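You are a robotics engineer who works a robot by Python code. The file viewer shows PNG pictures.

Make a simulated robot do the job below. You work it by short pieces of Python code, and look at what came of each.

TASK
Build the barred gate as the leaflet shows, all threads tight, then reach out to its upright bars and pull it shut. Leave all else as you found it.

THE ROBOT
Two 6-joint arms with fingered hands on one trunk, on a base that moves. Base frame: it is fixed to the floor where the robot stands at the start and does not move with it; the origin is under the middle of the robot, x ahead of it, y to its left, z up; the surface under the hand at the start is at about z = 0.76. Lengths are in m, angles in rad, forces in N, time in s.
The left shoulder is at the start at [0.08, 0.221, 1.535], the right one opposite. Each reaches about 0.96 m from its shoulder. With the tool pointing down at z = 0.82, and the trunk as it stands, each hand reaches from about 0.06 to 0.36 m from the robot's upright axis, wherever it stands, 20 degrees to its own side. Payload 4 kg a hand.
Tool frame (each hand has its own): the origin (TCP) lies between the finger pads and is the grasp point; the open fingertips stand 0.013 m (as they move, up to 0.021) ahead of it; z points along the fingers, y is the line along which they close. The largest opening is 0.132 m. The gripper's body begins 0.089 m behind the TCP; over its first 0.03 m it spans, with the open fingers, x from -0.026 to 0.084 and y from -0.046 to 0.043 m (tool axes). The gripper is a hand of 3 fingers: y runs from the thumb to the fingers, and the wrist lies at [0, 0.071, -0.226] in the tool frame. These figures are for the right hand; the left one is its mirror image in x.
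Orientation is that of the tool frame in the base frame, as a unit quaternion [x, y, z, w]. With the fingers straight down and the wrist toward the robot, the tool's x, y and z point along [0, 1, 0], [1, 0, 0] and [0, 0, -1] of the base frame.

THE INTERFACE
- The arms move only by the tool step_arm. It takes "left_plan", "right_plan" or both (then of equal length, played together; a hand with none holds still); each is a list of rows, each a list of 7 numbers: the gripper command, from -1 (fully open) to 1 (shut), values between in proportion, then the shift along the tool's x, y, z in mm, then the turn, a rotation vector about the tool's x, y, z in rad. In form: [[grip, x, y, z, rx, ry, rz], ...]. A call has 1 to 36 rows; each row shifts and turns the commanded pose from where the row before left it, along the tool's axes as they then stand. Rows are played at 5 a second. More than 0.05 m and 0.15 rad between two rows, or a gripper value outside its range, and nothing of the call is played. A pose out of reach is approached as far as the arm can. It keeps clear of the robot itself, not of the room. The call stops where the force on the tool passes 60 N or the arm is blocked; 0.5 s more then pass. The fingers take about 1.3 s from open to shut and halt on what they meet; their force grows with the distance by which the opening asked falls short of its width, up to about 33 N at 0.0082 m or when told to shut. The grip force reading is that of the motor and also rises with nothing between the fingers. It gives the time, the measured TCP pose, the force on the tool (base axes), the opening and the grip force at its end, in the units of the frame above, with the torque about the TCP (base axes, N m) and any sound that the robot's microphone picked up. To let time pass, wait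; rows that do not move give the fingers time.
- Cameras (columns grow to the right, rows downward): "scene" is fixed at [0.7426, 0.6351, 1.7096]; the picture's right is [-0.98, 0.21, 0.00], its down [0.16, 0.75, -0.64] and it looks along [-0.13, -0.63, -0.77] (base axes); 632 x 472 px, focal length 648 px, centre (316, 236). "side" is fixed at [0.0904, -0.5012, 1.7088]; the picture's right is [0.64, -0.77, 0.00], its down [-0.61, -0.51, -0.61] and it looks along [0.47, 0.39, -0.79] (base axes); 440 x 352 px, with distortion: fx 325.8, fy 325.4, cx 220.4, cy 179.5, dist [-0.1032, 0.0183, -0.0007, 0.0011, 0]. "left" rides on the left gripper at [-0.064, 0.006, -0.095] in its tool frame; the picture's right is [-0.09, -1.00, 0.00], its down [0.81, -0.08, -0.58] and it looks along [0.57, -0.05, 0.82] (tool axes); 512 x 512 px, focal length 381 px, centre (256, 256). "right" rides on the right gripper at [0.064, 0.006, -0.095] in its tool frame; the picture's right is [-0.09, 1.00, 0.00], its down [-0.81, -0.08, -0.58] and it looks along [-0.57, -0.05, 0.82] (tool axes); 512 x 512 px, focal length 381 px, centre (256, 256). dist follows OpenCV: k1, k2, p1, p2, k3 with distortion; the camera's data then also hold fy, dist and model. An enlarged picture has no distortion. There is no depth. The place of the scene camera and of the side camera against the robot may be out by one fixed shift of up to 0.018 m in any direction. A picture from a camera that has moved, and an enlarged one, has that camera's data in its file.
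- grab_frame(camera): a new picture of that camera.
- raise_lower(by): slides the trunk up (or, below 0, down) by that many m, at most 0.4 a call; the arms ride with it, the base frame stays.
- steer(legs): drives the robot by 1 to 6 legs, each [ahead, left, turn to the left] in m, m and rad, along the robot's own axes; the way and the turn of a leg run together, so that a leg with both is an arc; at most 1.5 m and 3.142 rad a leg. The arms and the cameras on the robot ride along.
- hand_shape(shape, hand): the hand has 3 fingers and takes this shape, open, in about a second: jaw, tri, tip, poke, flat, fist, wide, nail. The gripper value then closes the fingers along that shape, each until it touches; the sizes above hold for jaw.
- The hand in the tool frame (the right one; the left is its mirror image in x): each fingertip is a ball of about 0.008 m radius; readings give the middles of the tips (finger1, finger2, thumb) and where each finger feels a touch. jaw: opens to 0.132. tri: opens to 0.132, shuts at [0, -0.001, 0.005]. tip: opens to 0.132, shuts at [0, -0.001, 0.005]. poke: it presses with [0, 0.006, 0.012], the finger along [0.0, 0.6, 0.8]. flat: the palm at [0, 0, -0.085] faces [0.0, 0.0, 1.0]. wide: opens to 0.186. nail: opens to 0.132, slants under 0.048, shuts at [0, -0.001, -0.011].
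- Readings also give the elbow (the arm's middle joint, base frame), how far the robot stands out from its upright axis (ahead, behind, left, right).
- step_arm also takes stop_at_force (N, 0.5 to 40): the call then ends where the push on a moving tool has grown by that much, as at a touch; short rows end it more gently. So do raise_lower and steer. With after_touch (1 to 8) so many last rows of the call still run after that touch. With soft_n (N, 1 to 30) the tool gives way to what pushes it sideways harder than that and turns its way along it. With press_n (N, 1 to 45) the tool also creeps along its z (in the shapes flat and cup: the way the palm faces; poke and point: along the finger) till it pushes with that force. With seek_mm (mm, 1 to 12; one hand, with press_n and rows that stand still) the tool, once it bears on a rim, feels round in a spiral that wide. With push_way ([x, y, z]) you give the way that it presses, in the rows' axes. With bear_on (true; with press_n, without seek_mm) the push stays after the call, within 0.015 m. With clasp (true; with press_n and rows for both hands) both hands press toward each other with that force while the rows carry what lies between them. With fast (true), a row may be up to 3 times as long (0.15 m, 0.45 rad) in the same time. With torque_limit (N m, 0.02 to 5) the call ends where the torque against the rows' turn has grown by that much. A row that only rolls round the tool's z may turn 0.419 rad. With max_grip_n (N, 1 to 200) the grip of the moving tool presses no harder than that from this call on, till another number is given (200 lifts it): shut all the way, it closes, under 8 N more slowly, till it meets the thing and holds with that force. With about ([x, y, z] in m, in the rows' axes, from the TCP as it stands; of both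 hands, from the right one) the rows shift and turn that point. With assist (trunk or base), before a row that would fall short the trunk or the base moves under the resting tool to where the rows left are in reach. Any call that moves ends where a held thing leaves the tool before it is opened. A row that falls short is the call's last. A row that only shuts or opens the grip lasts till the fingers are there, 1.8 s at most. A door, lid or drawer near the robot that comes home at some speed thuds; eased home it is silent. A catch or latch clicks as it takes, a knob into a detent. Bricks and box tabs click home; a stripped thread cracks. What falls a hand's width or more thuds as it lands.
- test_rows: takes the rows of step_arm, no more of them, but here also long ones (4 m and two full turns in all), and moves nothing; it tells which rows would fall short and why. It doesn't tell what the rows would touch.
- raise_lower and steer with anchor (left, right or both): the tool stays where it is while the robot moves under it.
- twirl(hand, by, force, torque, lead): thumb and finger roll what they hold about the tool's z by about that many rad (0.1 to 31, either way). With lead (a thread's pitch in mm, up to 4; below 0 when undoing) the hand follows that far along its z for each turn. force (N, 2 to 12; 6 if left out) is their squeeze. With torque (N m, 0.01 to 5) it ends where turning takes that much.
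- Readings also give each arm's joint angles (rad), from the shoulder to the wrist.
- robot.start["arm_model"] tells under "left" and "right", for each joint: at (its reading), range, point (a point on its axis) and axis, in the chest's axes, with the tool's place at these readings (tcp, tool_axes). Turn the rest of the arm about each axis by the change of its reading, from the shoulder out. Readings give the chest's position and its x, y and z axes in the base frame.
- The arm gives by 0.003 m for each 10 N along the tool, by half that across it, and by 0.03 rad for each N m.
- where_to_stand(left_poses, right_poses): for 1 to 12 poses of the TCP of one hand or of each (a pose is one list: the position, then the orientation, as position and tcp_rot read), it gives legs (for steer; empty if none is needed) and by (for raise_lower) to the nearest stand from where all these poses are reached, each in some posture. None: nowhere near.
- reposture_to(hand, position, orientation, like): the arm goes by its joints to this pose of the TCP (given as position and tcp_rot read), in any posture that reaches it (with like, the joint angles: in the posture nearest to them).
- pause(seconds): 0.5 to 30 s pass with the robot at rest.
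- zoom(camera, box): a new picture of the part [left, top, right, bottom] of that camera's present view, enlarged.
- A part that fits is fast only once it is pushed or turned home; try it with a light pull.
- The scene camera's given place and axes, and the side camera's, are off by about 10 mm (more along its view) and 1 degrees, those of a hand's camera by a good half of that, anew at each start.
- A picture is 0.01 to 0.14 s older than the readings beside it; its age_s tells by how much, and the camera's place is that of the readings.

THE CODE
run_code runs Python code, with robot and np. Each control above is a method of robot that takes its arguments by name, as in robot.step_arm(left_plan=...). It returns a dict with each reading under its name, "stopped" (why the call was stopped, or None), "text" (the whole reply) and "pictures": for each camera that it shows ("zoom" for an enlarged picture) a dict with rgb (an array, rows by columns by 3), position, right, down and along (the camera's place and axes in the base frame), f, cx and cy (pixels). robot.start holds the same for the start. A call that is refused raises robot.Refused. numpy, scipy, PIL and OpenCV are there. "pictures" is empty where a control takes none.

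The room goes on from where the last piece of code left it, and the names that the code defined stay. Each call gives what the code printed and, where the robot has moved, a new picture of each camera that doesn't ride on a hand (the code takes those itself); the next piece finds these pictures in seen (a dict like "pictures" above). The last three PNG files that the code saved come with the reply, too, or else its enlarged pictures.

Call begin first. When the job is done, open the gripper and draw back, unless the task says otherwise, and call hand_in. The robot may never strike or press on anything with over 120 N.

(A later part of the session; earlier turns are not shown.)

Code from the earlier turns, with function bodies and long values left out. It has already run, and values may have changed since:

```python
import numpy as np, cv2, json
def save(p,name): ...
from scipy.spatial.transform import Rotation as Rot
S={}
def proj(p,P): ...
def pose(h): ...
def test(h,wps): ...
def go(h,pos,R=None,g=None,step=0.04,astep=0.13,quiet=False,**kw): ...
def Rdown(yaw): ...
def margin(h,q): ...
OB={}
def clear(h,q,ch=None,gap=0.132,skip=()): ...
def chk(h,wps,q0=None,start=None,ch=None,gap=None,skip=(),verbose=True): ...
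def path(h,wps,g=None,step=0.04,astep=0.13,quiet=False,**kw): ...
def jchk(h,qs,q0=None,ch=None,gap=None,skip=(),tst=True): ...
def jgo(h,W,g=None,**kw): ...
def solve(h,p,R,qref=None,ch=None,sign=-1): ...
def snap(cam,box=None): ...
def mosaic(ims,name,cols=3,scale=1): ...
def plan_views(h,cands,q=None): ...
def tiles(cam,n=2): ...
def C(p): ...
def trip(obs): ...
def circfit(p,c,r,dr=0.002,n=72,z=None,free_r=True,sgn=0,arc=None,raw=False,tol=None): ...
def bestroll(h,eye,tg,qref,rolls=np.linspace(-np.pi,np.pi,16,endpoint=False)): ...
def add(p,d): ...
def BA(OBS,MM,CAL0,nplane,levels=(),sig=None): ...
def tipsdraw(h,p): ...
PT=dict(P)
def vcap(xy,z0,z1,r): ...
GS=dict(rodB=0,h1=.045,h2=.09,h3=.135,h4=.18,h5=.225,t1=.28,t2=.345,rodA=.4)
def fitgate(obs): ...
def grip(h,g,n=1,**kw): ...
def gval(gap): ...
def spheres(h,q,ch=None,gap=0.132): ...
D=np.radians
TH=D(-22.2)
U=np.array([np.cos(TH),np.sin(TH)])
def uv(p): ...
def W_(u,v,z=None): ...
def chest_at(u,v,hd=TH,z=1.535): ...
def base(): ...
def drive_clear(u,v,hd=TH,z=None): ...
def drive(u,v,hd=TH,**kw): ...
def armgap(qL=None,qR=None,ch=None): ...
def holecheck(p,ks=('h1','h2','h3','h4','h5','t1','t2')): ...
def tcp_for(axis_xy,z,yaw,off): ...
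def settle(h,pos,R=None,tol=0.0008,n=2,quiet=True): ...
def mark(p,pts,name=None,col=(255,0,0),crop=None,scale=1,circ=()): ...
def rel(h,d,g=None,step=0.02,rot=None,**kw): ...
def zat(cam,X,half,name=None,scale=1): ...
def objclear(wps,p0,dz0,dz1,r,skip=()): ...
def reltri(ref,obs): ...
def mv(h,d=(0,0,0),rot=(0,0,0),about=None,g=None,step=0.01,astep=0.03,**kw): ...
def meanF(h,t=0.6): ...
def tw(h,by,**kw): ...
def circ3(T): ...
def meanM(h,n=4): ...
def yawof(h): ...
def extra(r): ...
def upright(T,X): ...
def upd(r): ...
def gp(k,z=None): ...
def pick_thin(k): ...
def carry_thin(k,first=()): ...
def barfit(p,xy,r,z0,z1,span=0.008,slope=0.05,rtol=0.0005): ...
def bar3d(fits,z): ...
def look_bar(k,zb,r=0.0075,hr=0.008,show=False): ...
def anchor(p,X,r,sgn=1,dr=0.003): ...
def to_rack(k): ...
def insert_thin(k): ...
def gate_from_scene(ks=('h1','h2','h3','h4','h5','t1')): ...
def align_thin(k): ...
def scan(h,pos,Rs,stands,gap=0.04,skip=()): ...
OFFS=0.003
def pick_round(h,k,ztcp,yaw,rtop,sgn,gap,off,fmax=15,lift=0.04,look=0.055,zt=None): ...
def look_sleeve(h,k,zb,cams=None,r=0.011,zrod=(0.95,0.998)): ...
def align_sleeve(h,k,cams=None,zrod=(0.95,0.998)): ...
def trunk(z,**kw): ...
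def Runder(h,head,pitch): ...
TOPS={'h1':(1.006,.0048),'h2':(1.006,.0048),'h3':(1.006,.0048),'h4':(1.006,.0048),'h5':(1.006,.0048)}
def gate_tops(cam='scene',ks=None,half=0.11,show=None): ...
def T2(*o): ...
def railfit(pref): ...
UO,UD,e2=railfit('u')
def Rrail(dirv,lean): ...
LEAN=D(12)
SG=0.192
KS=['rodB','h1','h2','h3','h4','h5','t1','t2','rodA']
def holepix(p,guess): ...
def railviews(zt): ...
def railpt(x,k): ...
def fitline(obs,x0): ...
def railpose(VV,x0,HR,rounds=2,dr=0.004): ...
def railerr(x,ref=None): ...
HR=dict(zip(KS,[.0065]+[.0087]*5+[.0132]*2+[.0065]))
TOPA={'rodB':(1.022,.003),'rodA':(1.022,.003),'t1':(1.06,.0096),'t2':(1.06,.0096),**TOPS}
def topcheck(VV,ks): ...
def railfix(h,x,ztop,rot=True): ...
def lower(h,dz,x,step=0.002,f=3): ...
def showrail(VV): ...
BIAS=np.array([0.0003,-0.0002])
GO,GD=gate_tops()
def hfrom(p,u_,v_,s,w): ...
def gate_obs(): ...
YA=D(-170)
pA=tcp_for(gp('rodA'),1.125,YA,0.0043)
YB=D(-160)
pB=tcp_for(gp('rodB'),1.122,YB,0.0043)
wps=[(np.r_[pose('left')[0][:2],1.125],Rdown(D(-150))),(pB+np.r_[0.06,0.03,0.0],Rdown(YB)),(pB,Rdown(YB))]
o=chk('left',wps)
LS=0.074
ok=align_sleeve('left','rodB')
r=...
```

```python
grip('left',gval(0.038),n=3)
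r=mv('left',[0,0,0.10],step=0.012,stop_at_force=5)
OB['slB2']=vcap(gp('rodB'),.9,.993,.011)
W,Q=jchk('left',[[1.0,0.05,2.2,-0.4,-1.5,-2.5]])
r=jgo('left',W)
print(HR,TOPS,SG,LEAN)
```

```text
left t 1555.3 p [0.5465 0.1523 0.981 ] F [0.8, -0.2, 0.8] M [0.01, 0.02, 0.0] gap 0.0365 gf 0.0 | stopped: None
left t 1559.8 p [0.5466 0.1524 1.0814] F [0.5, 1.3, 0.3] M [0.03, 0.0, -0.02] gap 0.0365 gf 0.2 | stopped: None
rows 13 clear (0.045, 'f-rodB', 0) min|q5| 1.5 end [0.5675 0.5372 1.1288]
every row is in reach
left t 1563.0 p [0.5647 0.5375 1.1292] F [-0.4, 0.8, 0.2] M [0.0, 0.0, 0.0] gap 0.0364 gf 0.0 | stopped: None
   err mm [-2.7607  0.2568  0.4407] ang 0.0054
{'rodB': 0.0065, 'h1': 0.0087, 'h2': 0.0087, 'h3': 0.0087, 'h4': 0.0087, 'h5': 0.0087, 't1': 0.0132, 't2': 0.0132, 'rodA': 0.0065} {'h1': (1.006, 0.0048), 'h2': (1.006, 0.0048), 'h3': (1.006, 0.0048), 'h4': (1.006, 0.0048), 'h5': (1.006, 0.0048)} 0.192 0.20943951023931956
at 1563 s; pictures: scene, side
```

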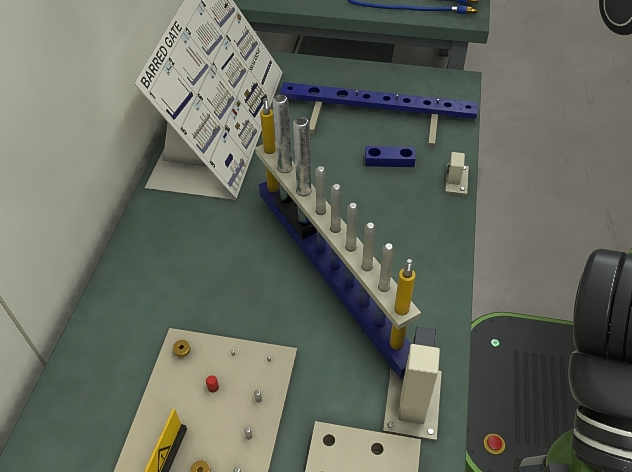

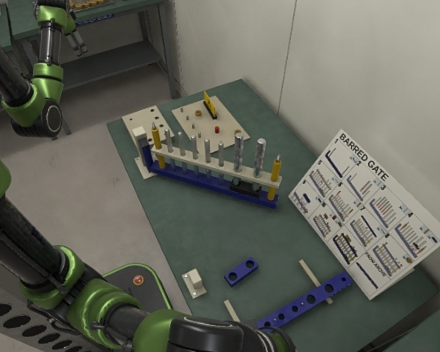

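```python
print(GO,np.degrees(np.arctan2(GD[1],GD[0])));GO,GD=gate_tops();gate_obs()
pk=np.r_[UO+SG*UD,0.786];Rk=Rrail(UD,LEAN);Rg=Rrail(GD,LEAN)
print(BIAS,TOPA,KS,pk)
for st in ((0.04,0.10,1.53),(0.03,0.25,1.5),(0.03,0.2,1.5),(0.03,0.15,1.5),(0.0,0.2,1.5)):
    ch=chest_at(st[0],st[1],TH,st[2])
    for nm,pos,R in (('pick',pk,Rk),('up',pk+[0,0,0.2],Rk),('hover',gp(SG,1.095),Rg),('fin',gp(SG,1.005),Rg)):
        q=solve('right',pos,R,qref=np.array([0.3,0,2,0.5,-1.5,2.0]),ch=ch)
        print(st,nm,None if q is None else (np.round(q,2),round(margin('right',q),2),clear('right',q,ch,0.054,('urail',))))
```

```text
[0.5432 0.1513] -70.31868061432569
gate [0.5433 0.1515] -70.34237639529272 n 5 res [-0.1  0.3 -0.1  0.   0.2  0.3 -0.  -0.3  0.1 -0.3]
[ 0.0003 -0.0002] {'rodB': (1.022, 0.003), 'rodA': (1.022, 0.003), 't1': (1.06, 0.0096), 't2': (1.06, 0.0096), 'h1': (1.006, 0.0048), 'h2': (1.006, 0.0048), 'h3': (1.006, 0.0048), 'h4': (1.006, 0.0048), 'h5': (1.006, 0.0048)} ['rodB', 'h1', 'h2', 'h3', 'h4', 'h5', 't1', 't2', 'rodA'] [ 0.3977 -0.4754  0.786 ]
(0.04, 0.1, 1.53) pick (array([ 0.56,  0.33,  0.8 ,  0.68, -1.44,  0.73]), 0.57, (0.01, 'f-table'))
(0.04, 0.1, 1.53) up (array([ 0.56,  0.19,  1.6 ,  0.74, -1.95,  1.16]), 0.06, (0.21, 'f-table'))
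(0.04, 0.1, 1.53) hover None
(0.04, 0.1, 1.53) fin None
(0.03, 0.25, 1.5) pick None
(0.03, 0.25, 1.5) up None
(0.03, 0.25, 1.5) hover (array([-0.4 ,  0.21,  2.  ,  0.06, -1.49,  2.76]), 0.25, (0.07, 'f-gt1'))
(0.03, 0.25, 1.5) fin (array([-0.4 ,  0.11,  1.84,  0.06, -1.23,  2.74]), 0.26, (0.019, 'f-gh4'))
(0.03, 0.2, 1.5) pick (array([ 0.72,  0.58,  0.47,  0.63, -1.46,  0.57]), 0.44, (0.01, 'f-table'))
(0.03, 0.2, 1.5) up None
(0.03, 0.2, 1.5) hover (array([-0.51,  0.26,  1.93, -0.01, -1.47,  2.84]), 0.16, (0.07, 'f-gt1'))
(0.03, 0.2, 1.5) fin (array([-0.51,  0.17,  1.77, -0.02, -1.22,  2.85]), 0.16, (0.019, 'f-gh4'))
(0.03, 0.15, 1.5) pick (array([ 0.64,  0.41,  0.78,  0.66, -1.52,  0.71]), 0.48, (0.01, 'f-table'))
(0.03, 0.15, 1.5) up None
(0.03, 0.15, 1.5) hover (array([-0.6 ,  0.32,  1.83, -0.08, -1.44,  2.92]), 0.08, (0.07, 'f-gt1'))
(0.03, 0.15, 1.5) fin (array([-0.61,  0.24,  1.67, -0.08, -1.2 ,  2.94]), 0.06, (0.019, 'f-gh4'))
(0.0, 0.2, 1.5) pick None
(0.0, 0.2, 1.5) up (array([ 0.68,  0.45,  1.31,  0.72, -2.  ,  1.05]), 0.01, (0.21, 'f-table'))
(0.0, 0.2, 1.5) hover (array([-0.48,  0.32,  1.83,  0.01, -1.44,  2.81]), 0.19, (0.07, 'f-gt1'))
(0.0, 0.2, 1.5) fin (array([-0.48,  0.24,  1.67,  0.01, -1.19,  2.81]), 0.19, (0.019, 'f-gh4'))
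at 1563 s; pictures: 1421_zoom.png
```

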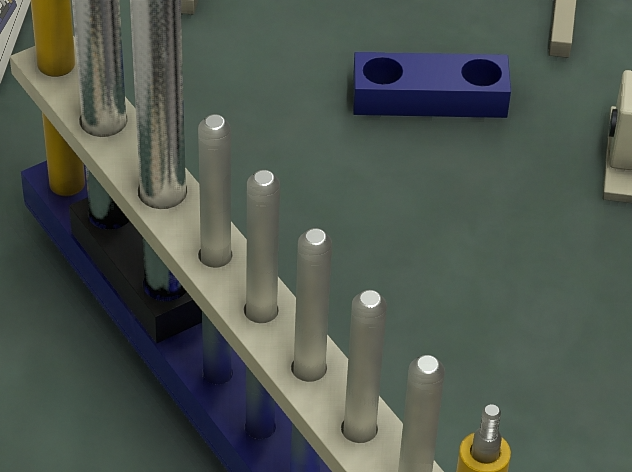

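```python
W,Q=jchk('left',[[1.35,0.05,2.1,-0.4,-1.5,-2.5]]);r=jgo('left',W,quiet=True)
print(drive_clear(0.03,0.2,TH,1.5))
trunk(1.5);drive(0.03,0.2)
qa=solve('right',pk+[0,0,0.07],Rk,qref=np.array([0.72,0.58,0.47,0.63,-1.46,0.57]));print(qa)
W,Q=jchk('right',[[0.8,0.25,1.6,0.6,-1.6,1.3],qa]);print(min(w[0][2] for w in W),S['right_shape'])
r=jgo('right',W,g=gval(0.056))
settle('right',pk+[0,0,0.07],Rk)
p=tiles('right',2);mark(p,[np.r_[UO+GS[k]*UD,0.787] for k in KS],'a.png')
```

```text
rows 4 clear (0.249, 'elbow-post', 0) min|q5| 1.5 end [0.4459 0.6336 1.0892]
every row is in reach
(0.25, 'upper-post', 'left')
chest [0.0731, 0.0749, 1.5014] None
base [ 0.1036  0.1747 -0.381 ] [0.0299 0.2009] stopped None
[ 0.7144  0.4261  0.9638  0.6396 -1.7306  0.7772]
rows 23 clear (0.051, 'f-urail', 22) min|q5| 1.6 end [ 0.3976 -0.4753  0.856 ]
every row is in reach
0.856031372613279 jaw
right t 1572.5 p [ 0.3965 -0.4756  0.8576] F [0.5, 0.7, 0.4] M [0.01, 0.02, 0.0] gap 0.0551 gf 0.0 | stopped: None
   err mm [-1.132  -0.2634  1.5686] ang 0.0068
settled err [ 0.6 -1.2 -0.8] [-0.0039 -0.0001 -0.0007]
at 1574 s; pictures: scene, side, a.png
```

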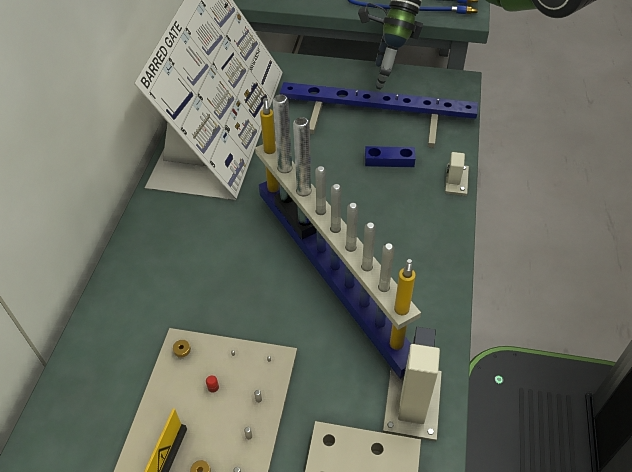

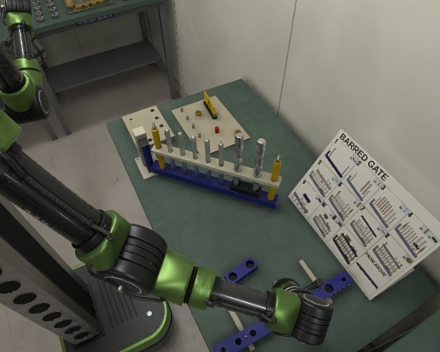

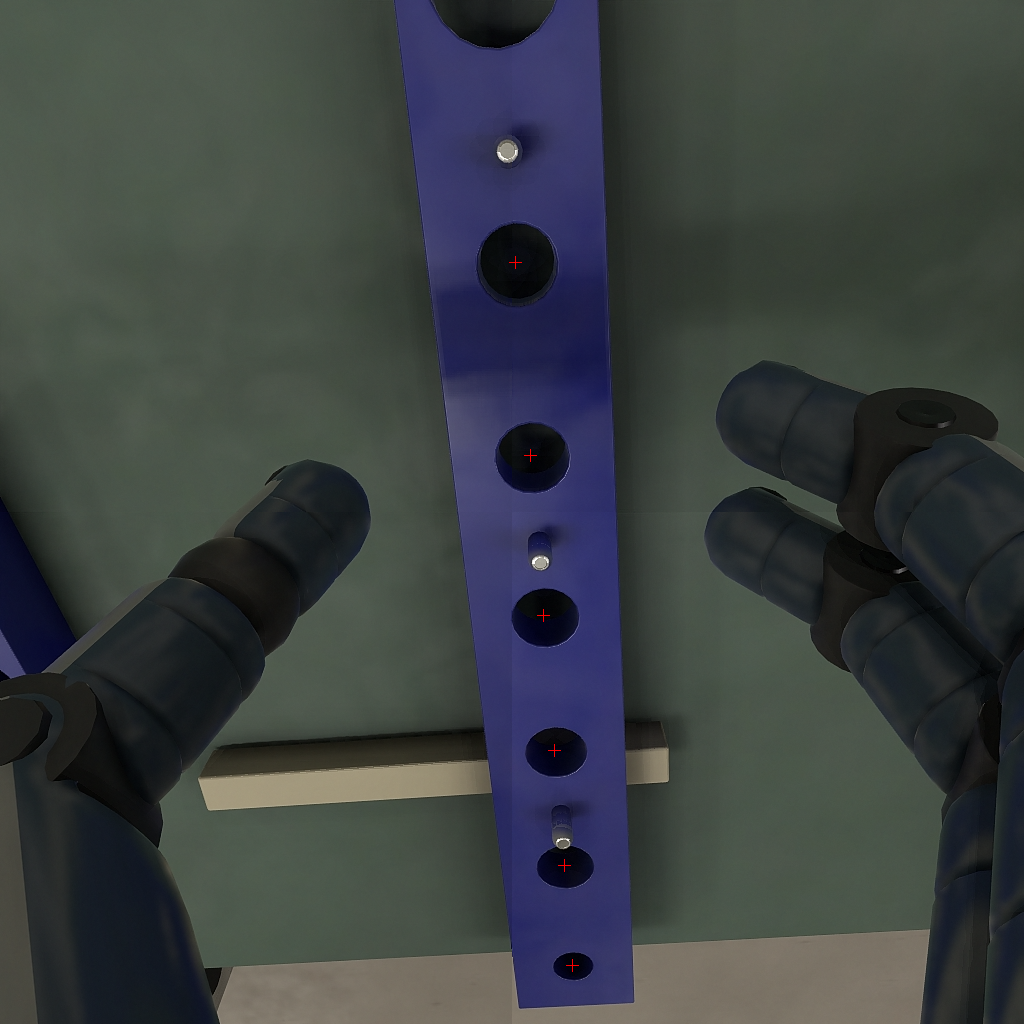

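```python
r=go('right',pk+[0,0,0.02],Rk,step=0.012,stop_at_force=4,quiet=True);assert not r['stopped']
settle('right',pk+[0,0,0.02],Rk)
r=go('right',pk,Rk,step=0.004,stop_at_force=4);assert not r['stopped']
p,R=pose('right');print([np.round(p+R.apply(t),4) for t in S['right_fingertips']])
save(snap('right'),'a.png')
```

```text
settled err [-0.1  0.6  0.4] [-0.0035  0.0019 -0.0007]
right t 1578.8 p [ 0.3972 -0.4757  0.7862] F [-0.3, -0.4, 0.4] M [-0.03, 0.04, 0.01] gap 0.0551 gf 0.1 | stopped: None
   err mm [-0.4652 -0.3281  0.2   ] ang 0.0062
[array([ 0.3949, -0.514 ,  0.7838]), array([ 0.374 , -0.5041,  0.7788]), array([ 0.412 , -0.441 ,  0.7828])]
at 1579 s; pictures: scene, side, a.png
```

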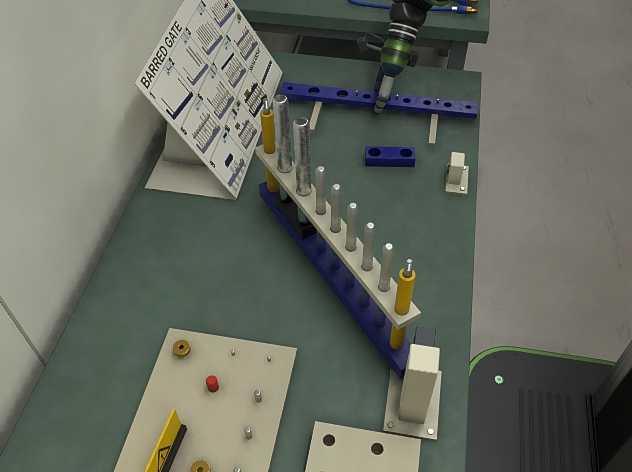

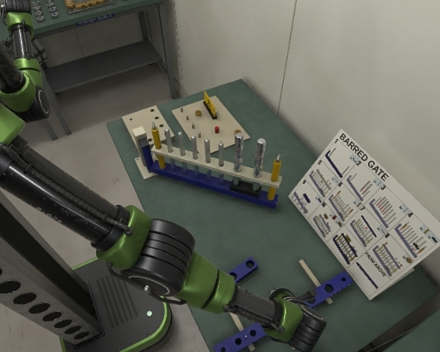

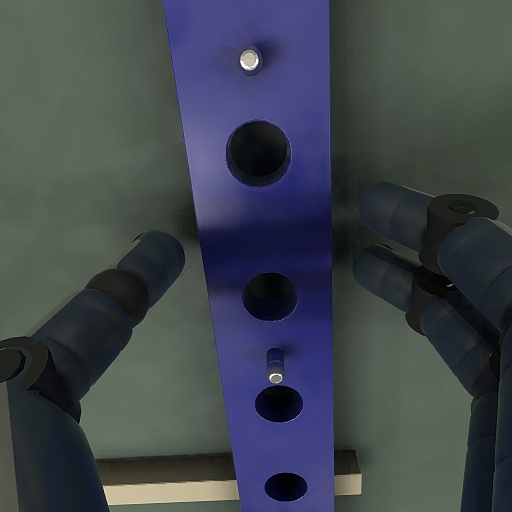

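```python
grip('right',gval(0.042),n=2);grip('right',1,n=5,max_grip_n=200);print(S['right_touch'])
r=mv('right',[0,0,0.03],step=0.004,stop_at_force=12)
print(meanM('right',2),S['right_touch'])
VV=dict(a=zat('scene',np.r_[UO+0.32*UD,0.82],0.09),b=zat('scene',np.r_[UO+0.06*UD,0.82],0.09),c=zat('side',np.r_[UO+0.34*UD,0.82],0.09))
x=np.r_[UO+0.2*UD,0.817,np.arctan2(UD[1],UD[0]),0]
mosaic([mark(p,[railpt(x,k) for k in KS]) for p in VV.values()],'a.png')
```

```text
right t 1580.2 p [ 0.397  -0.4757  0.7863] F [0.9, -0.7, 0.3] M [0.03, -0.02, 0.02] gap 0.0423 gf 0.0 | stopped: None
right t 1582.5 p [ 0.3969 -0.4758  0.7858] F [-0.1, -0.2, 0.6] M [0.0, 0.02, 0.0] gap 0.0351 gf 33.3 | stopped: None
[[0.0122, 0.021, 0.0046], [-0.0118, 0.0209, 0.0057], [0.0002, -0.019, 0.0022]]
right t 1584.5 p [ 0.3984 -0.4753  0.8172] F [-0.1, 0.7, -5.4] M [0.0, -0.02, -0.03] gap 0.0354 gf 32.6 | stopped: None
(array([0.   , 0.02 , 0.005]), array([ 0.115, -0.07 , -5.475])) [[0.0118, 0.0206, 0.0049], [-0.0115, 0.0213, 0.0056], [-0.0004, -0.0187, 0.0032]]
at 1585 s; pictures: scene, side, a.png
```

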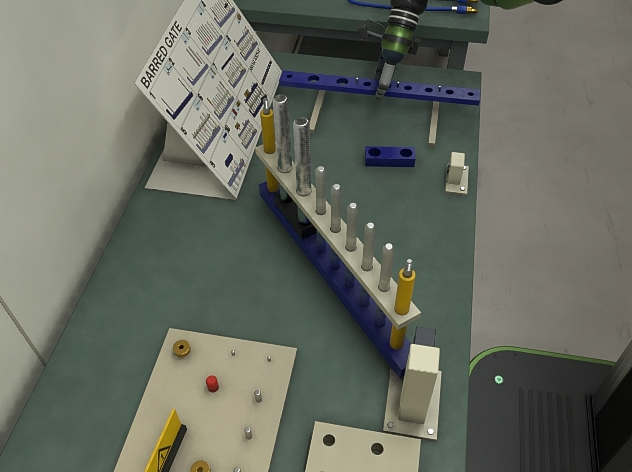

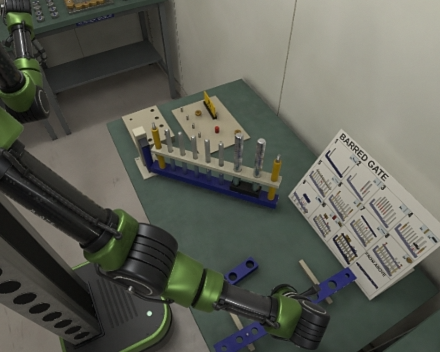

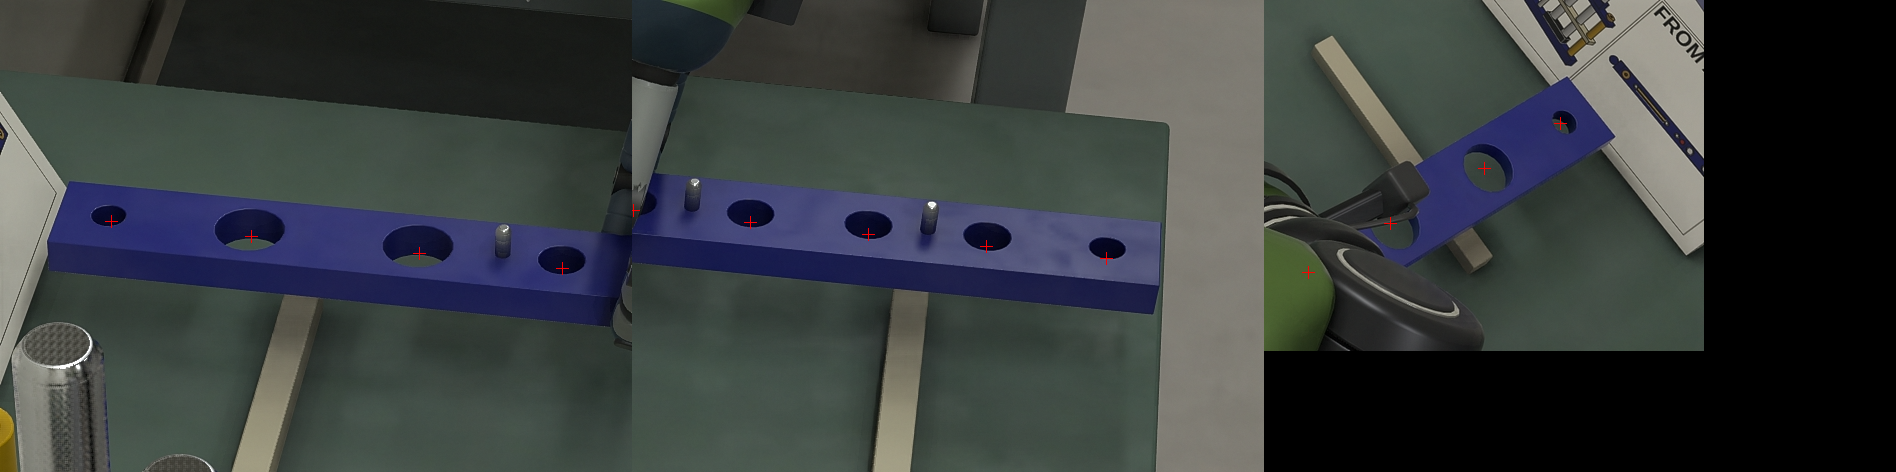

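```python
OB.pop('urail',None)
hd_=lambda a:np.array([np.cos(D(a)),np.sin(D(a))])
def railclear(wps,p0,R0,Tl):
    best=(9,None);p,R=p0,R0
    for p1,R1 in wps:
        rv=(R.inv()*R1).as_rotvec()
        for t in np.linspace(0,1,20):
            c=p+(np.array(p1)-p)*t;Rr=R*Rot.from_rotvec(rv*t);Cc=c+Rr.apply(Tl)
            for k,(a,b,rr) in OB.items():
                tt=np.clip((Cc-a)@(b-a)/max((b-a)@(b-a),1e-12),0,1);d=(np.linalg.norm(Cc-a-tt[:,None]*(b-a),axis=1)-rr).min()
                if d<best[0]:best=(round(float(d),3),k)
        p,R=np.array(p1),R1
    return best
p0,R0=pose('right');un=np.array([-UD[1],UD[0]])
Tl=R0.inv().apply(np.array([np.r_[UO+s*UD+w*un,0.806] for s in np.linspace(-0.02,0.42,30) for w in(-0.018,0,0.018)])-p0)
wps=[(np.r_[0.385,-0.44,0.89],Rrail(hd_(-30),LEAN)),(np.r_[0.40,-0.34,0.98],Rrail(hd_(-55),LEAN)),(np.r_[0.47,-0.17,1.105],Rg),(gp(SG,1.105),Rg)]
o=chk('right',wps);print([railclear(wps[:i+1],p0,R0,Tl) for i in range(4)],[armgap(None,x[4]) for x in o]);print(test('right',wps))
```

```text
err 0.0000 margin 0.22 jump 0.14 minq5 1.66 clear (0.056, 'f-table') q [ 0.71  0.24  1.34  0.7  -1.79  1.01]
  err 0.0000 margin 0.23 jump 0.11 minq5 1.63 clear (0.127, 'f-table') q [ 0.51 -0.04  1.94  0.68 -1.63  1.7 ]
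  err 0.0000 margin 0.24 jump 0.07 minq5 1.57 clear (0.127, 'th-gt1') q [-0.1  -0.02  2.33  0.25 -1.62  2.54]
  err 0.0000 margin 0.16 jump 0.05 minq5 1.49 clear (0.06, 'th-gt1') q [-0.5   0.28  1.93 -0.01 -1.49  2.84]
[(0.008, 'leaf1'), (0.008, 'leaf1'), (0.008, 'leaf1'), (0.008, 'leaf1')] [0.292, 0.292, 0.292, 0.277]
{'stopped': None, 'text': 'every row is in reach\nright fingertips at the last pose, as now bent (base frame): [[0.589, -0.05, 1.102], [0.581, -0.027, 1.096], [0.632, -0.021, 1.101]]', 'every row is in reach': '', 'right fingertips at the last pose, as now bent (base frame)': [[0.589, -0.05, 1.102], [0.581, -0.027, 1.096], [0.632, -0.021, 1.101]], 'pictures': {}}
at 1585 s; pictures: scene, side
```

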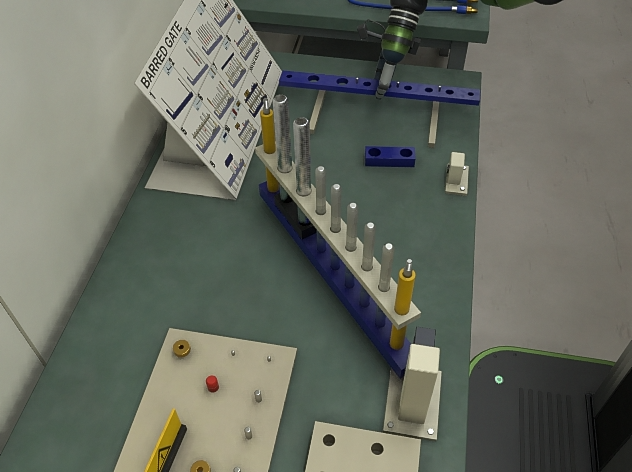

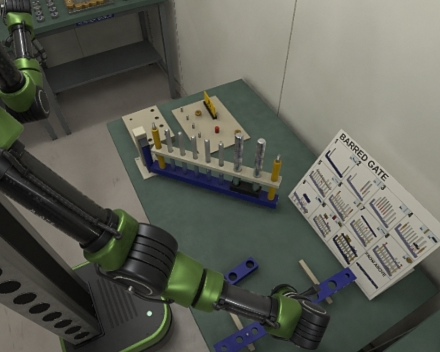

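```python
wps=[(p0+np.r_[-0.035*U[:2],0.02],R0),(np.r_[0.36,-0.43,0.89],Rrail(hd_(-32),LEAN)),(np.r_[0.39,-0.34,0.98],Rrail(hd_(-55),LEAN)),(np.r_[0.47,-0.17,1.11],Rg),(gp(SG,1.11),Rg)]
o=chk('right',wps);cl=[railclear([wps[i]],*(wps[i-1] if i else (p0,R0)),Tl) for i in range(5)];print(cl)
assert min(c[0] for c in cl[1:])>0.015
r=path('right',wps,step=0.016,astep=0.04);print(meanM('right',2),S['right_touch'])
x=np.r_[gp(0.2,1.111),np.arctan2(GD[1],GD[0]),0]
VV=railviews(1.10)
mosaic([mark(p,[railpt(x,k) for k in KS]) for p in VV.values()],'a.png',2)
```

```text
err 0.0000 margin 0.26 jump 0.09 minq5 1.66 clear (0.048, 'f-table') q [ 0.76  0.36  1.01  0.63 -1.75  0.73]
  err 0.0000 margin 0.20 jump 0.12 minq5 1.77 clear (0.074, 'f-table') q [ 0.75  0.18  1.42  0.7  -1.81  1.02]
  err 0.0000 margin 0.21 jump 0.10 minq5 1.64 clear (0.127, 'f-table') q [ 0.54 -0.06  1.96  0.69 -1.64  1.68]
  err 0.0000 margin 0.23 jump 0.07 minq5 1.58 clear (0.129, 'th-gt1') q [-0.1  -0.02  2.33  0.25 -1.63  2.54]
  err 0.0000 margin 0.16 jump 0.05 minq5 1.50 clear (0.063, 'th-gt1') q [-0.5   0.29  1.94 -0.01 -1.5   2.84]
[(0.008, 'leaf1'), (0.043, 'leaf0'), (0.084, 'leaf1'), (0.129, 'catch'), (0.033, 'gt1')]
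right t 1596.6 p [ 0.6087 -0.0288  1.1089] F [0.0, -0.4, -5.3] M [0.03, 0.02, 0.02] gap 0.0349 gf 33.1 | stopped: None
   err mm [ 0.8142  0.5409 -1.1   ] ang 0.0037
(array([-0.015,  0.005, -0.01 ]), array([ 0.015, -0.02 , -5.535])) [[0.0117, 0.02, 0.0049], [-0.0119, 0.0195, 0.005], [-0.0008, -0.0196, 0.0042]]
at 1598 s; pictures: scene, side, a.png
```

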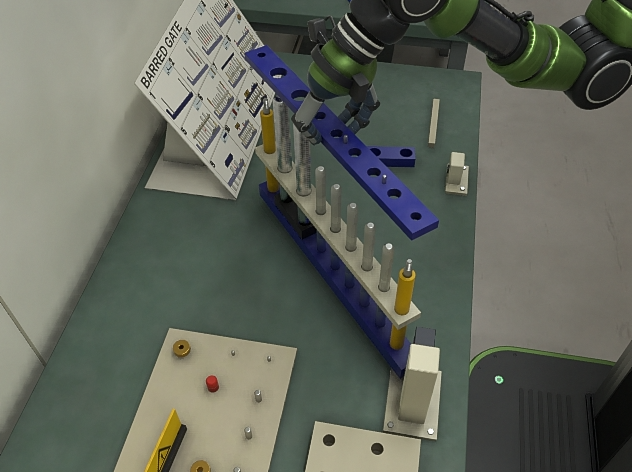

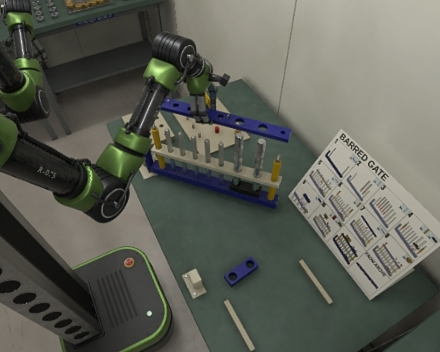

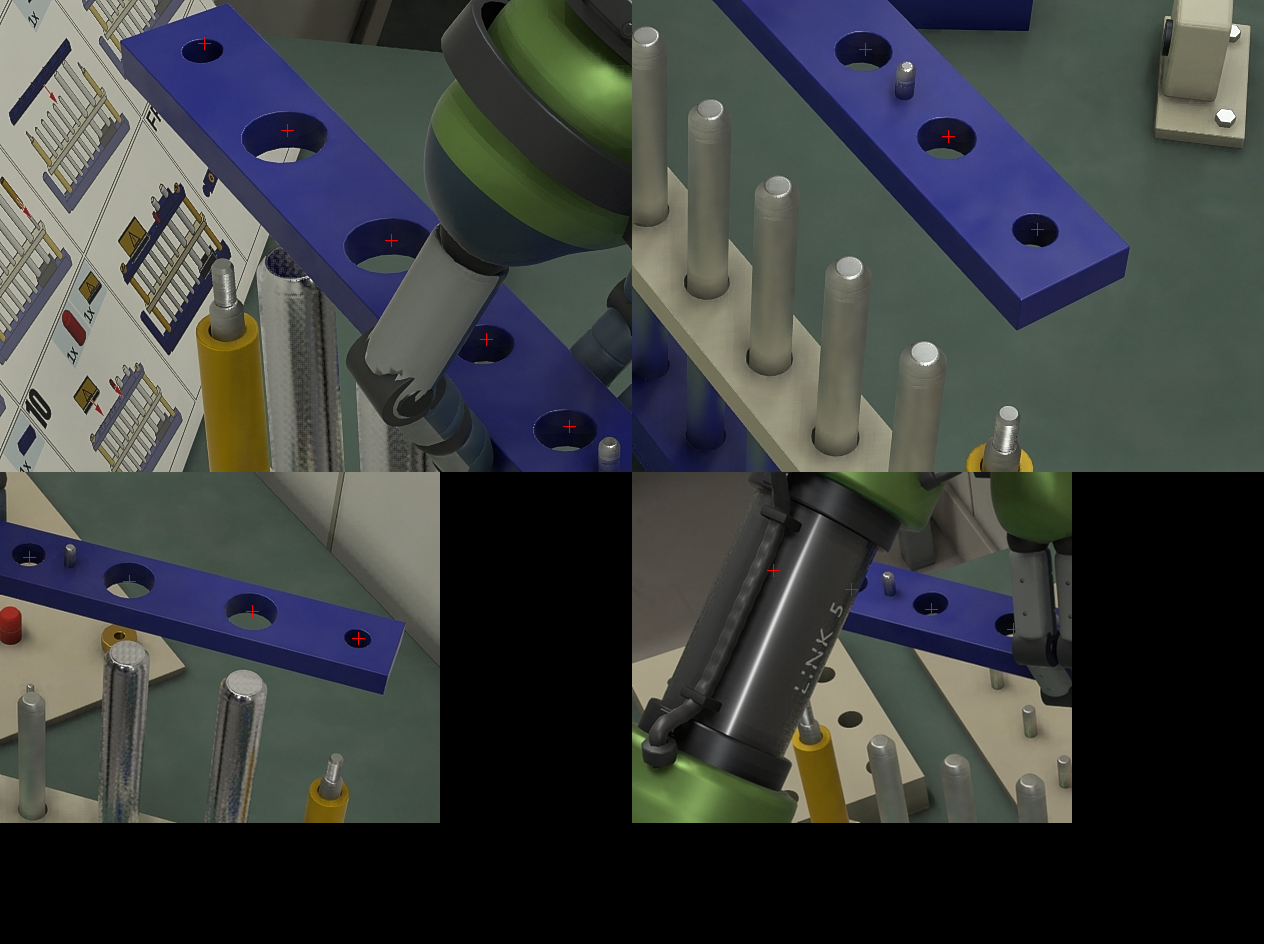

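```python
def railpose2(VV,x0,rounds=2,dr=0.003,qmin=0.55):
    x=x0
    for it in range(rounds):
        obs=[]
        for p in VV.values():
            Hh,Ww=p['rgb'].shape[:2]
            for k in KS:
                X=railpt(x,k);u_=proj(C(p),X)
                if not(15<u_[0]<Ww-15 and 15<u_[1]<Hh-15):continue
                cand=[circfit(p,X,HR[k],dr=dr if it==0 else 0.0015,sgn=sg,n=48) for sg in(1,0)]
                cand=[c for c in cand if c[2]>qmin and abs(c[1]-HR[k])<0.0006]
                if cand:obs.append((p,k,*proj(C(p),max(cand,key=lambda c:c[2])[0])))
        x,rms=fitline(obs,x)
    print('rail fit n',[(p['cam'][:2],k) for p,k,_,_ in obs],'rms mm %.2f'%rms);return x
def showfit(VV,x): mosaic([mark(p,[],circ=[(railpt(x,k),HR[k]) for k in KS]) for p in VV.values()],'a.png',2)
x=railpose2(VV,x);railerr(x);topcheck(VV,KS);showfit(VV,x)
```

```text
rail fit n [('sc', 'h4'), ('sc', 'h5'), ('sc', 't1'), ('sc', 't2'), ('sc', 'rodA'), ('sc', 'rodB'), ('sc', 'h1'), ('sc', 'h2'), ('si', 'h5'), ('si', 't1'), ('si', 't2'), ('si', 'rodA'), ('si', 'h2'), ('si', 'h3')] rms mm 0.27
  rodB along -1.1 across 2.0 z 1.1131
  h3 along -1.1 across 1.8 z 1.1118
  t1 along -1.1 across 1.6 z 1.1103
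  t2 along -1.1 across 1.5 z 1.1096
  rodA along -1.1 across 1.4 z 1.1091
  heading diff -0.0014 slope -0.0102
  top rodB [('sc', [-0.1, -0.0], np.float64(1.0)), ('si', [-1.8, -0.2], np.float64(0.62))]
  top h1 [('sc', [0.0, -0.2], np.float64(0.79)), ('si', [0.4, -0.8], np.float64(0.92))]
  top h2 [('sc', [0.0, -0.1], np.float64(0.81)), ('si', [0.5, -0.1], np.float64(0.79))]
  top h3 [('sc', [0.2, -0.2], np.float64(0.79)), ('si', [0.7, -0.8], np.float64(0.71))]
  top h4 [('sc', [0.3, -0.1], np.float64(0.77))]
  top h5 [('sc', [0.5, -0.1], np.float64(0.77)), ('si', [0.7, -0.4], np.float64(0.79))]
  top t1 [('si', [0.5, 0.4], np.float64(0.77))]
  top t2 [('si', [0.9, 0.5], np.float64(0.9))]
  top rodA [('sc', [1.1, 1.3], np.float64(0.6)), ('si', [1.1, 1.0], np.float64(0.88))]
at 1598 s; pictures: a.png
```

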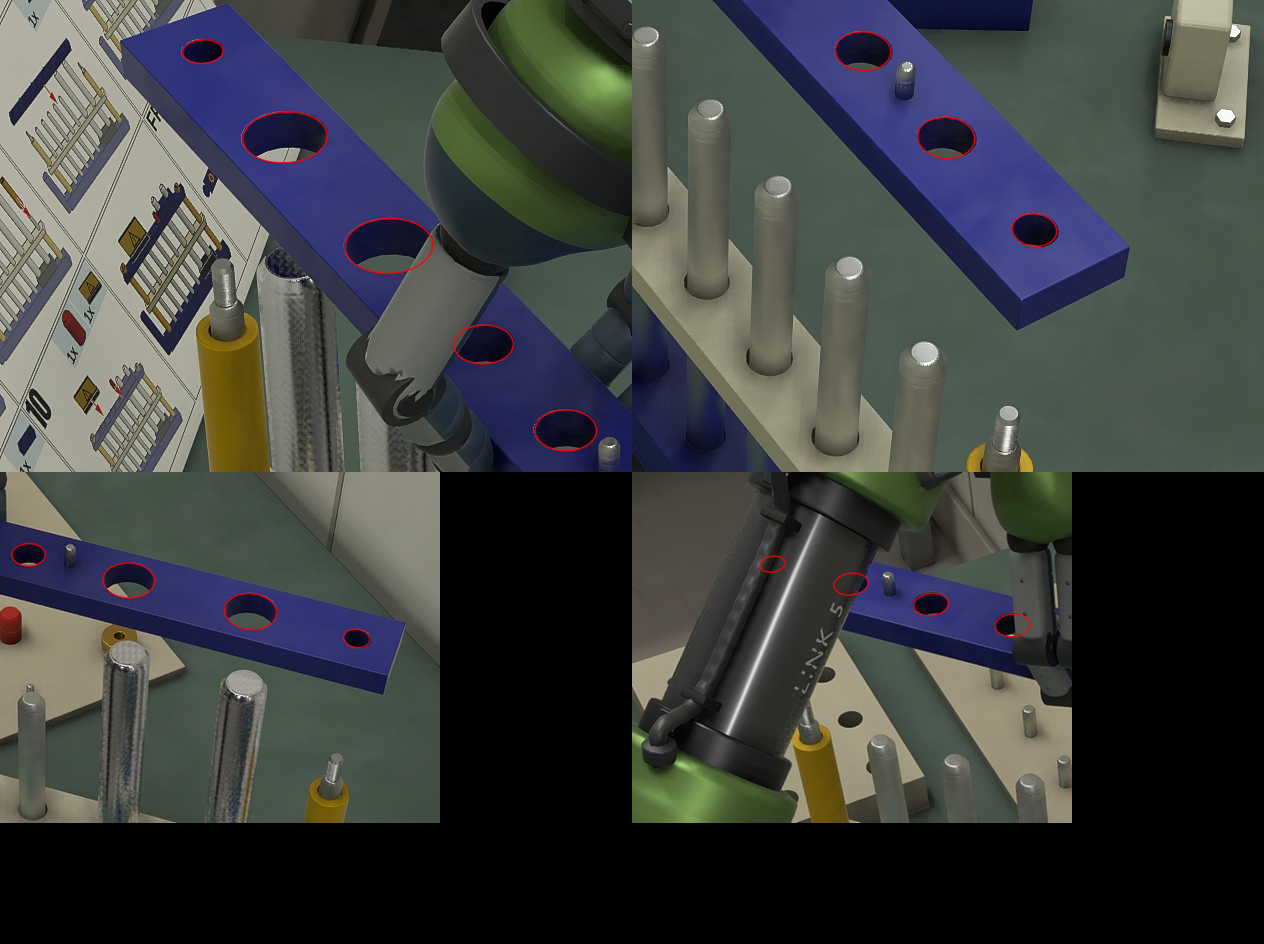

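```python
BIAS=np.array([0.0006,0.0003])
x=railfix('right',x,1.083)
VV=railviews(1.083);x=railpose2(VV,x);railerr(x);showfit(VV,x)
```

```text
right t 1599.1 p [ 0.6065 -0.0317  1.0831] F [-1.0, 0.3, -5.2] M [0.01, -0.04, -0.01] gap 0.0349 gf 33.4 | stopped: None
rail fit n [('sc', 'h4'), ('sc', 'h5'), ('sc', 't1'), ('sc', 't2'), ('sc', 'rodA'), ('sc', 'rodB'), ('sc', 'h1'), ('sc', 'h2'), ('si', 'h5'), ('si', 't1'), ('si', 't2'), ('si', 'rodA'), ('si', 'h2')] rms mm 0.18
  rodB along 1.1 across -0.5 z 1.0842
  h3 along 1.1 across -0.7 z 1.0846
  t1 along 1.1 across -1.0 z 1.0850
  t2 along 1.1 across -1.1 z 1.0852
  rodA along 1.1 across -1.2 z 1.0853
  heading diff -0.0016 slope 0.0027
at 1600 s; pictures: scene, side, a.png
```

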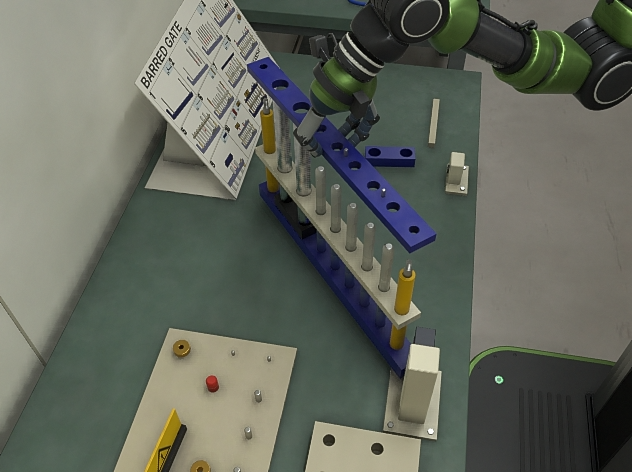

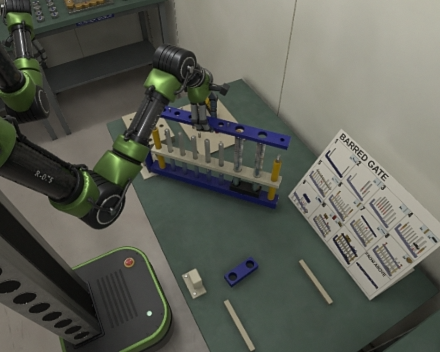

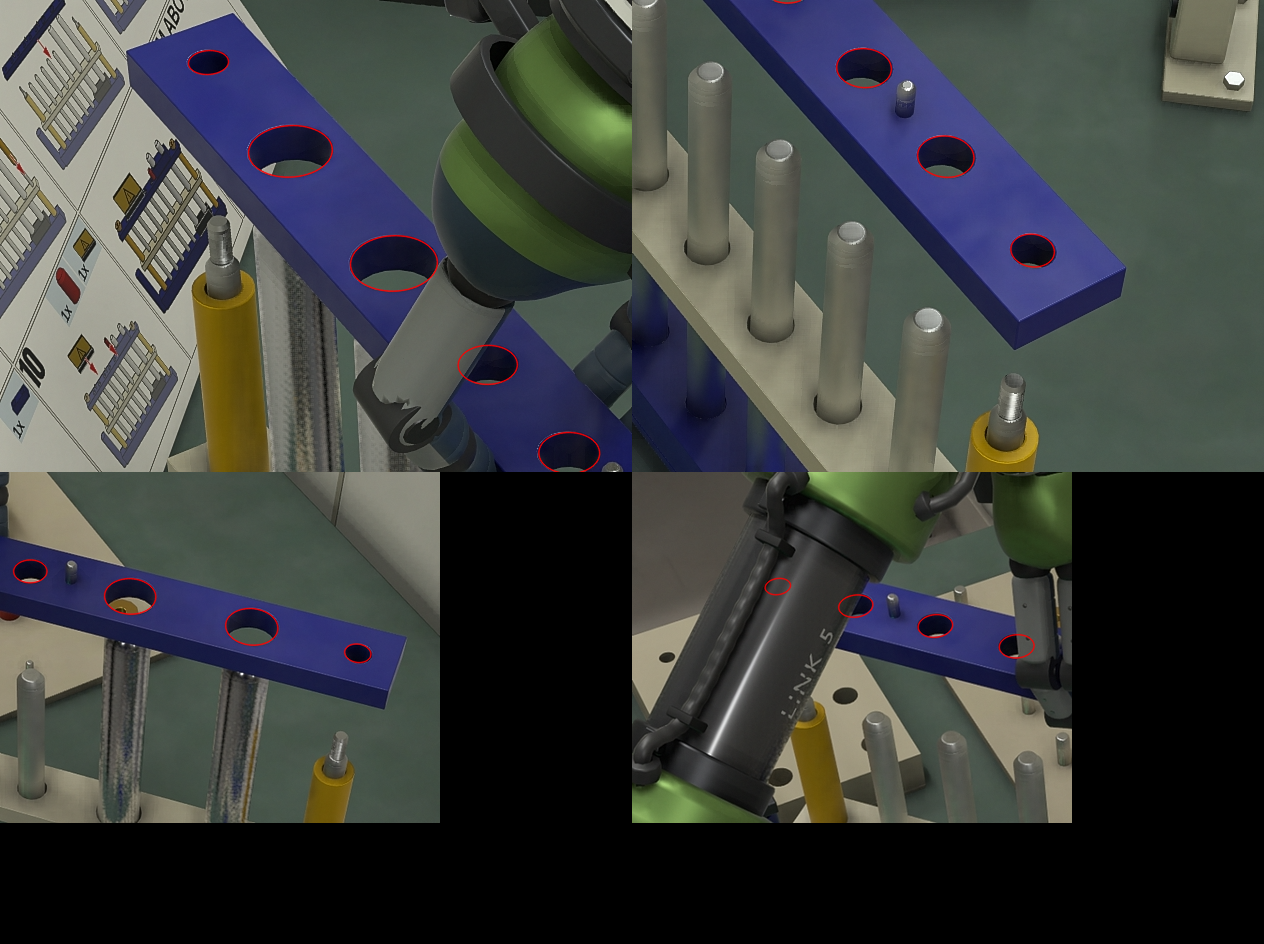

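```python
x=railfix('right',x,1.079)
VV=railviews(1.079);x=railpose2(VV,x);railerr(x)
e=railpt(x,'t1')-gp('t1');assert np.linalg.norm(e[:2])<0.0022
x,r=lower('right',-0.025,x)
VV=railviews(x[2]);x=railpose2(VV,x);railerr(x);topcheck(VV,KS);showrail(VV)
```

```text
right t 1600.4 p [ 0.6073 -0.0303  1.0759] F [0.8, -0.9, -6.1] M [0.02, 0.0, -0.01] gap 0.0349 gf 33.1 | stopped: None
rail fit n [('sc', 'h5'), ('sc', 't1'), ('sc', 't2'), ('sc', 'rodA'), ('sc', 'rodB'), ('sc', 'h1'), ('sc', 'h2'), ('si', 'h5'), ('si', 't1'), ('si', 't2'), ('si', 'rodA'), ('si', 'h2'), ('si', 'h3')] rms mm 0.21
  rodB along 0.6 across 1.2 z 1.0776
  h3 along 0.6 across 0.9 z 1.0778
  t1 along 0.6 across 0.6 z 1.0780
  t2 along 0.6 across 0.5 z 1.0780
  rodA along 0.6 across 0.4 z 1.0781
  heading diff -0.0019 slope 0.0012
right t 1603.9 p [ 0.608  -0.0303  1.0501] F [-0.6, -0.1, -5.4] M [0.03, 0.06, -0.03] gap 0.0349 gf 32.7 | stopped: None
  F [-0.07, -0.14, -5.18] M [0.01, 0.01, 0.0]
rail fit n [('sc', 'h5'), ('sc', 't1'), ('sc', 't2'), ('sc', 'rodA'), ('sc', 'rodB'), ('sc', 'h1'), ('sc', 'h2'), ('si', 'h5'), ('si', 't1'), ('si', 't2'), ('si', 'rodA'), ('si', 'h2')] rms mm 0.19
  rodB along 1.2 across 2.0 z 1.0527
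  h3 along 1.2 across 1.7 z 1.0527
  t1 along 1.2 across 1.3 z 1.0527
  t2 along 1.2 across 1.1 z 1.0527
  rodA along 1.2 across 1.0 z 1.0527
  heading diff -0.0027 slope -0.0001
  top rodB [('sc', [-0.0, -0.6], np.float64(0.56)), ('si', [-0.7, -0.2], np.float64(0.75))]
  top h1 [('si', [0.9, -1.4], np.float64(0.75))]
  top h2 [('si', [1.0, -0.2], np.float64(0.77))]
  top h3 [('si', [1.5, -2.8], np.float64(0.75))]
  top h4 []
  top h5 [('si', [1.1, 0.3], np.float64(0.6))]
  top t1 [('sc', [0.4, 0.8], np.float64(0.73)), ('si', [0.7, 0.3], np.float64(0.83))]
  top t2 [('sc', [0.5, 0.8], np.float64(0.81)), ('si', [0.8, 0.5], np.float64(0.83))]
  top rodA [('si', [-1.5, 0.6], np.float64(0.67))]
at 1604 s; pictures: scene, side, m.png
```

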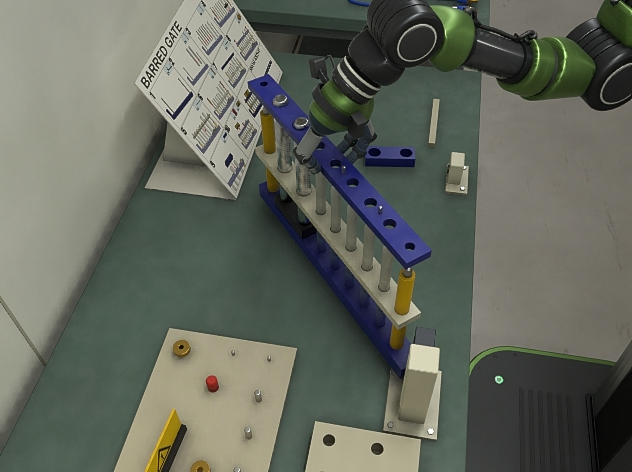

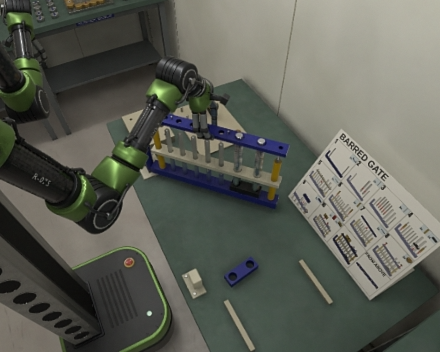

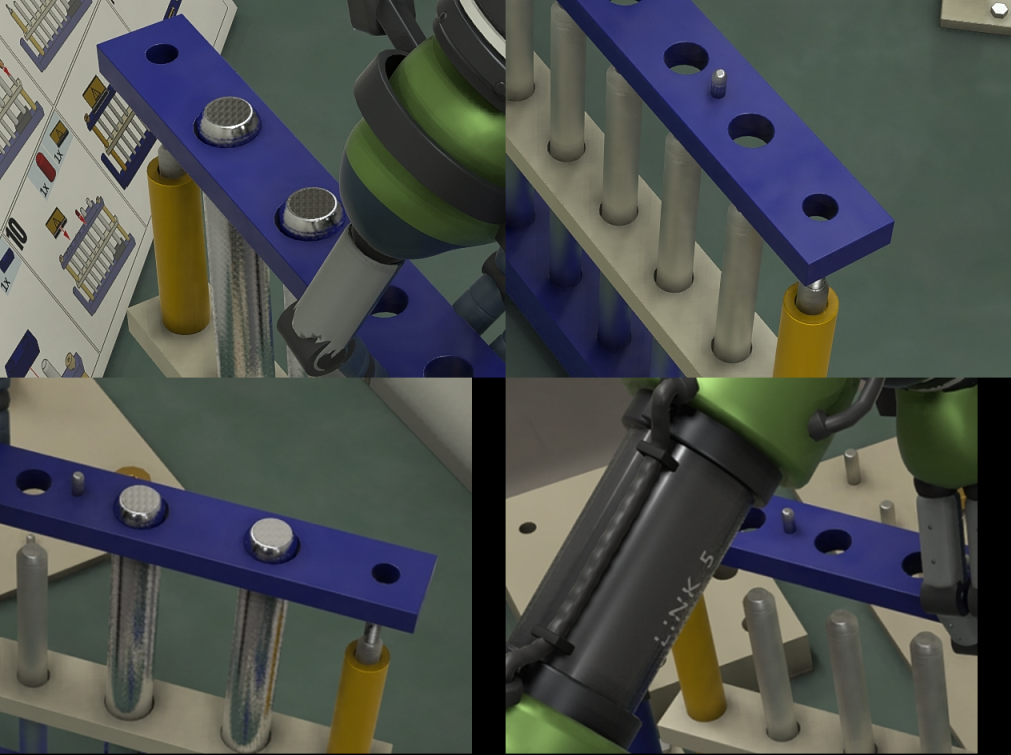

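```python
BIAS=np.array([0.0006,0.0003])
x=railfix('right',x,1.043)
VV=railviews(x[2]);x=railpose2(VV,x);railerr(x);topcheck(VV,('t1','t2'));print(S['right_mean force'])
```

```text
right t 1605.2 p [ 0.6083 -0.0313  1.0406] F [-0.1, 1.3, -5.6] M [0.01, -0.01, -0.01] gap 0.0349 gf 33.0 | stopped: None
rail fit n [('sc', 'h5'), ('sc', 't1'), ('sc', 't2'), ('sc', 'rodA'), ('sc', 'rodB'), ('sc', 'h1'), ('sc', 'h2'), ('si', 'h5'), ('si', 't1'), ('si', 't2'), ('si', 'rodA'), ('si', 'h2')] rms mm 0.23
  rodB along 0.7 across 0.8 z 1.0431
  h3 along 0.7 across 0.5 z 1.0431
  t1 along 0.7 across 0.2 z 1.0431
  t2 along 0.7 across 0.0 z 1.0431
  rodA along 0.7 across -0.1 z 1.0431
  heading diff -0.0022 slope 0.0000
  top t1 [('sc', [0.4, 0.8], np.float64(0.73)), ('si', [0.5, 0.3], np.float64(0.85))]
  top t2 [('sc', [0.5, 0.8], np.float64(0.77)), ('si', [0.7, 0.4], np.float64(0.88))]
[0.05, -0.11, -5.53]
at 1606 s; pictures: scene, side, 1506_zoom.png, 1508_zoom.png, 1510_zoom.png
```

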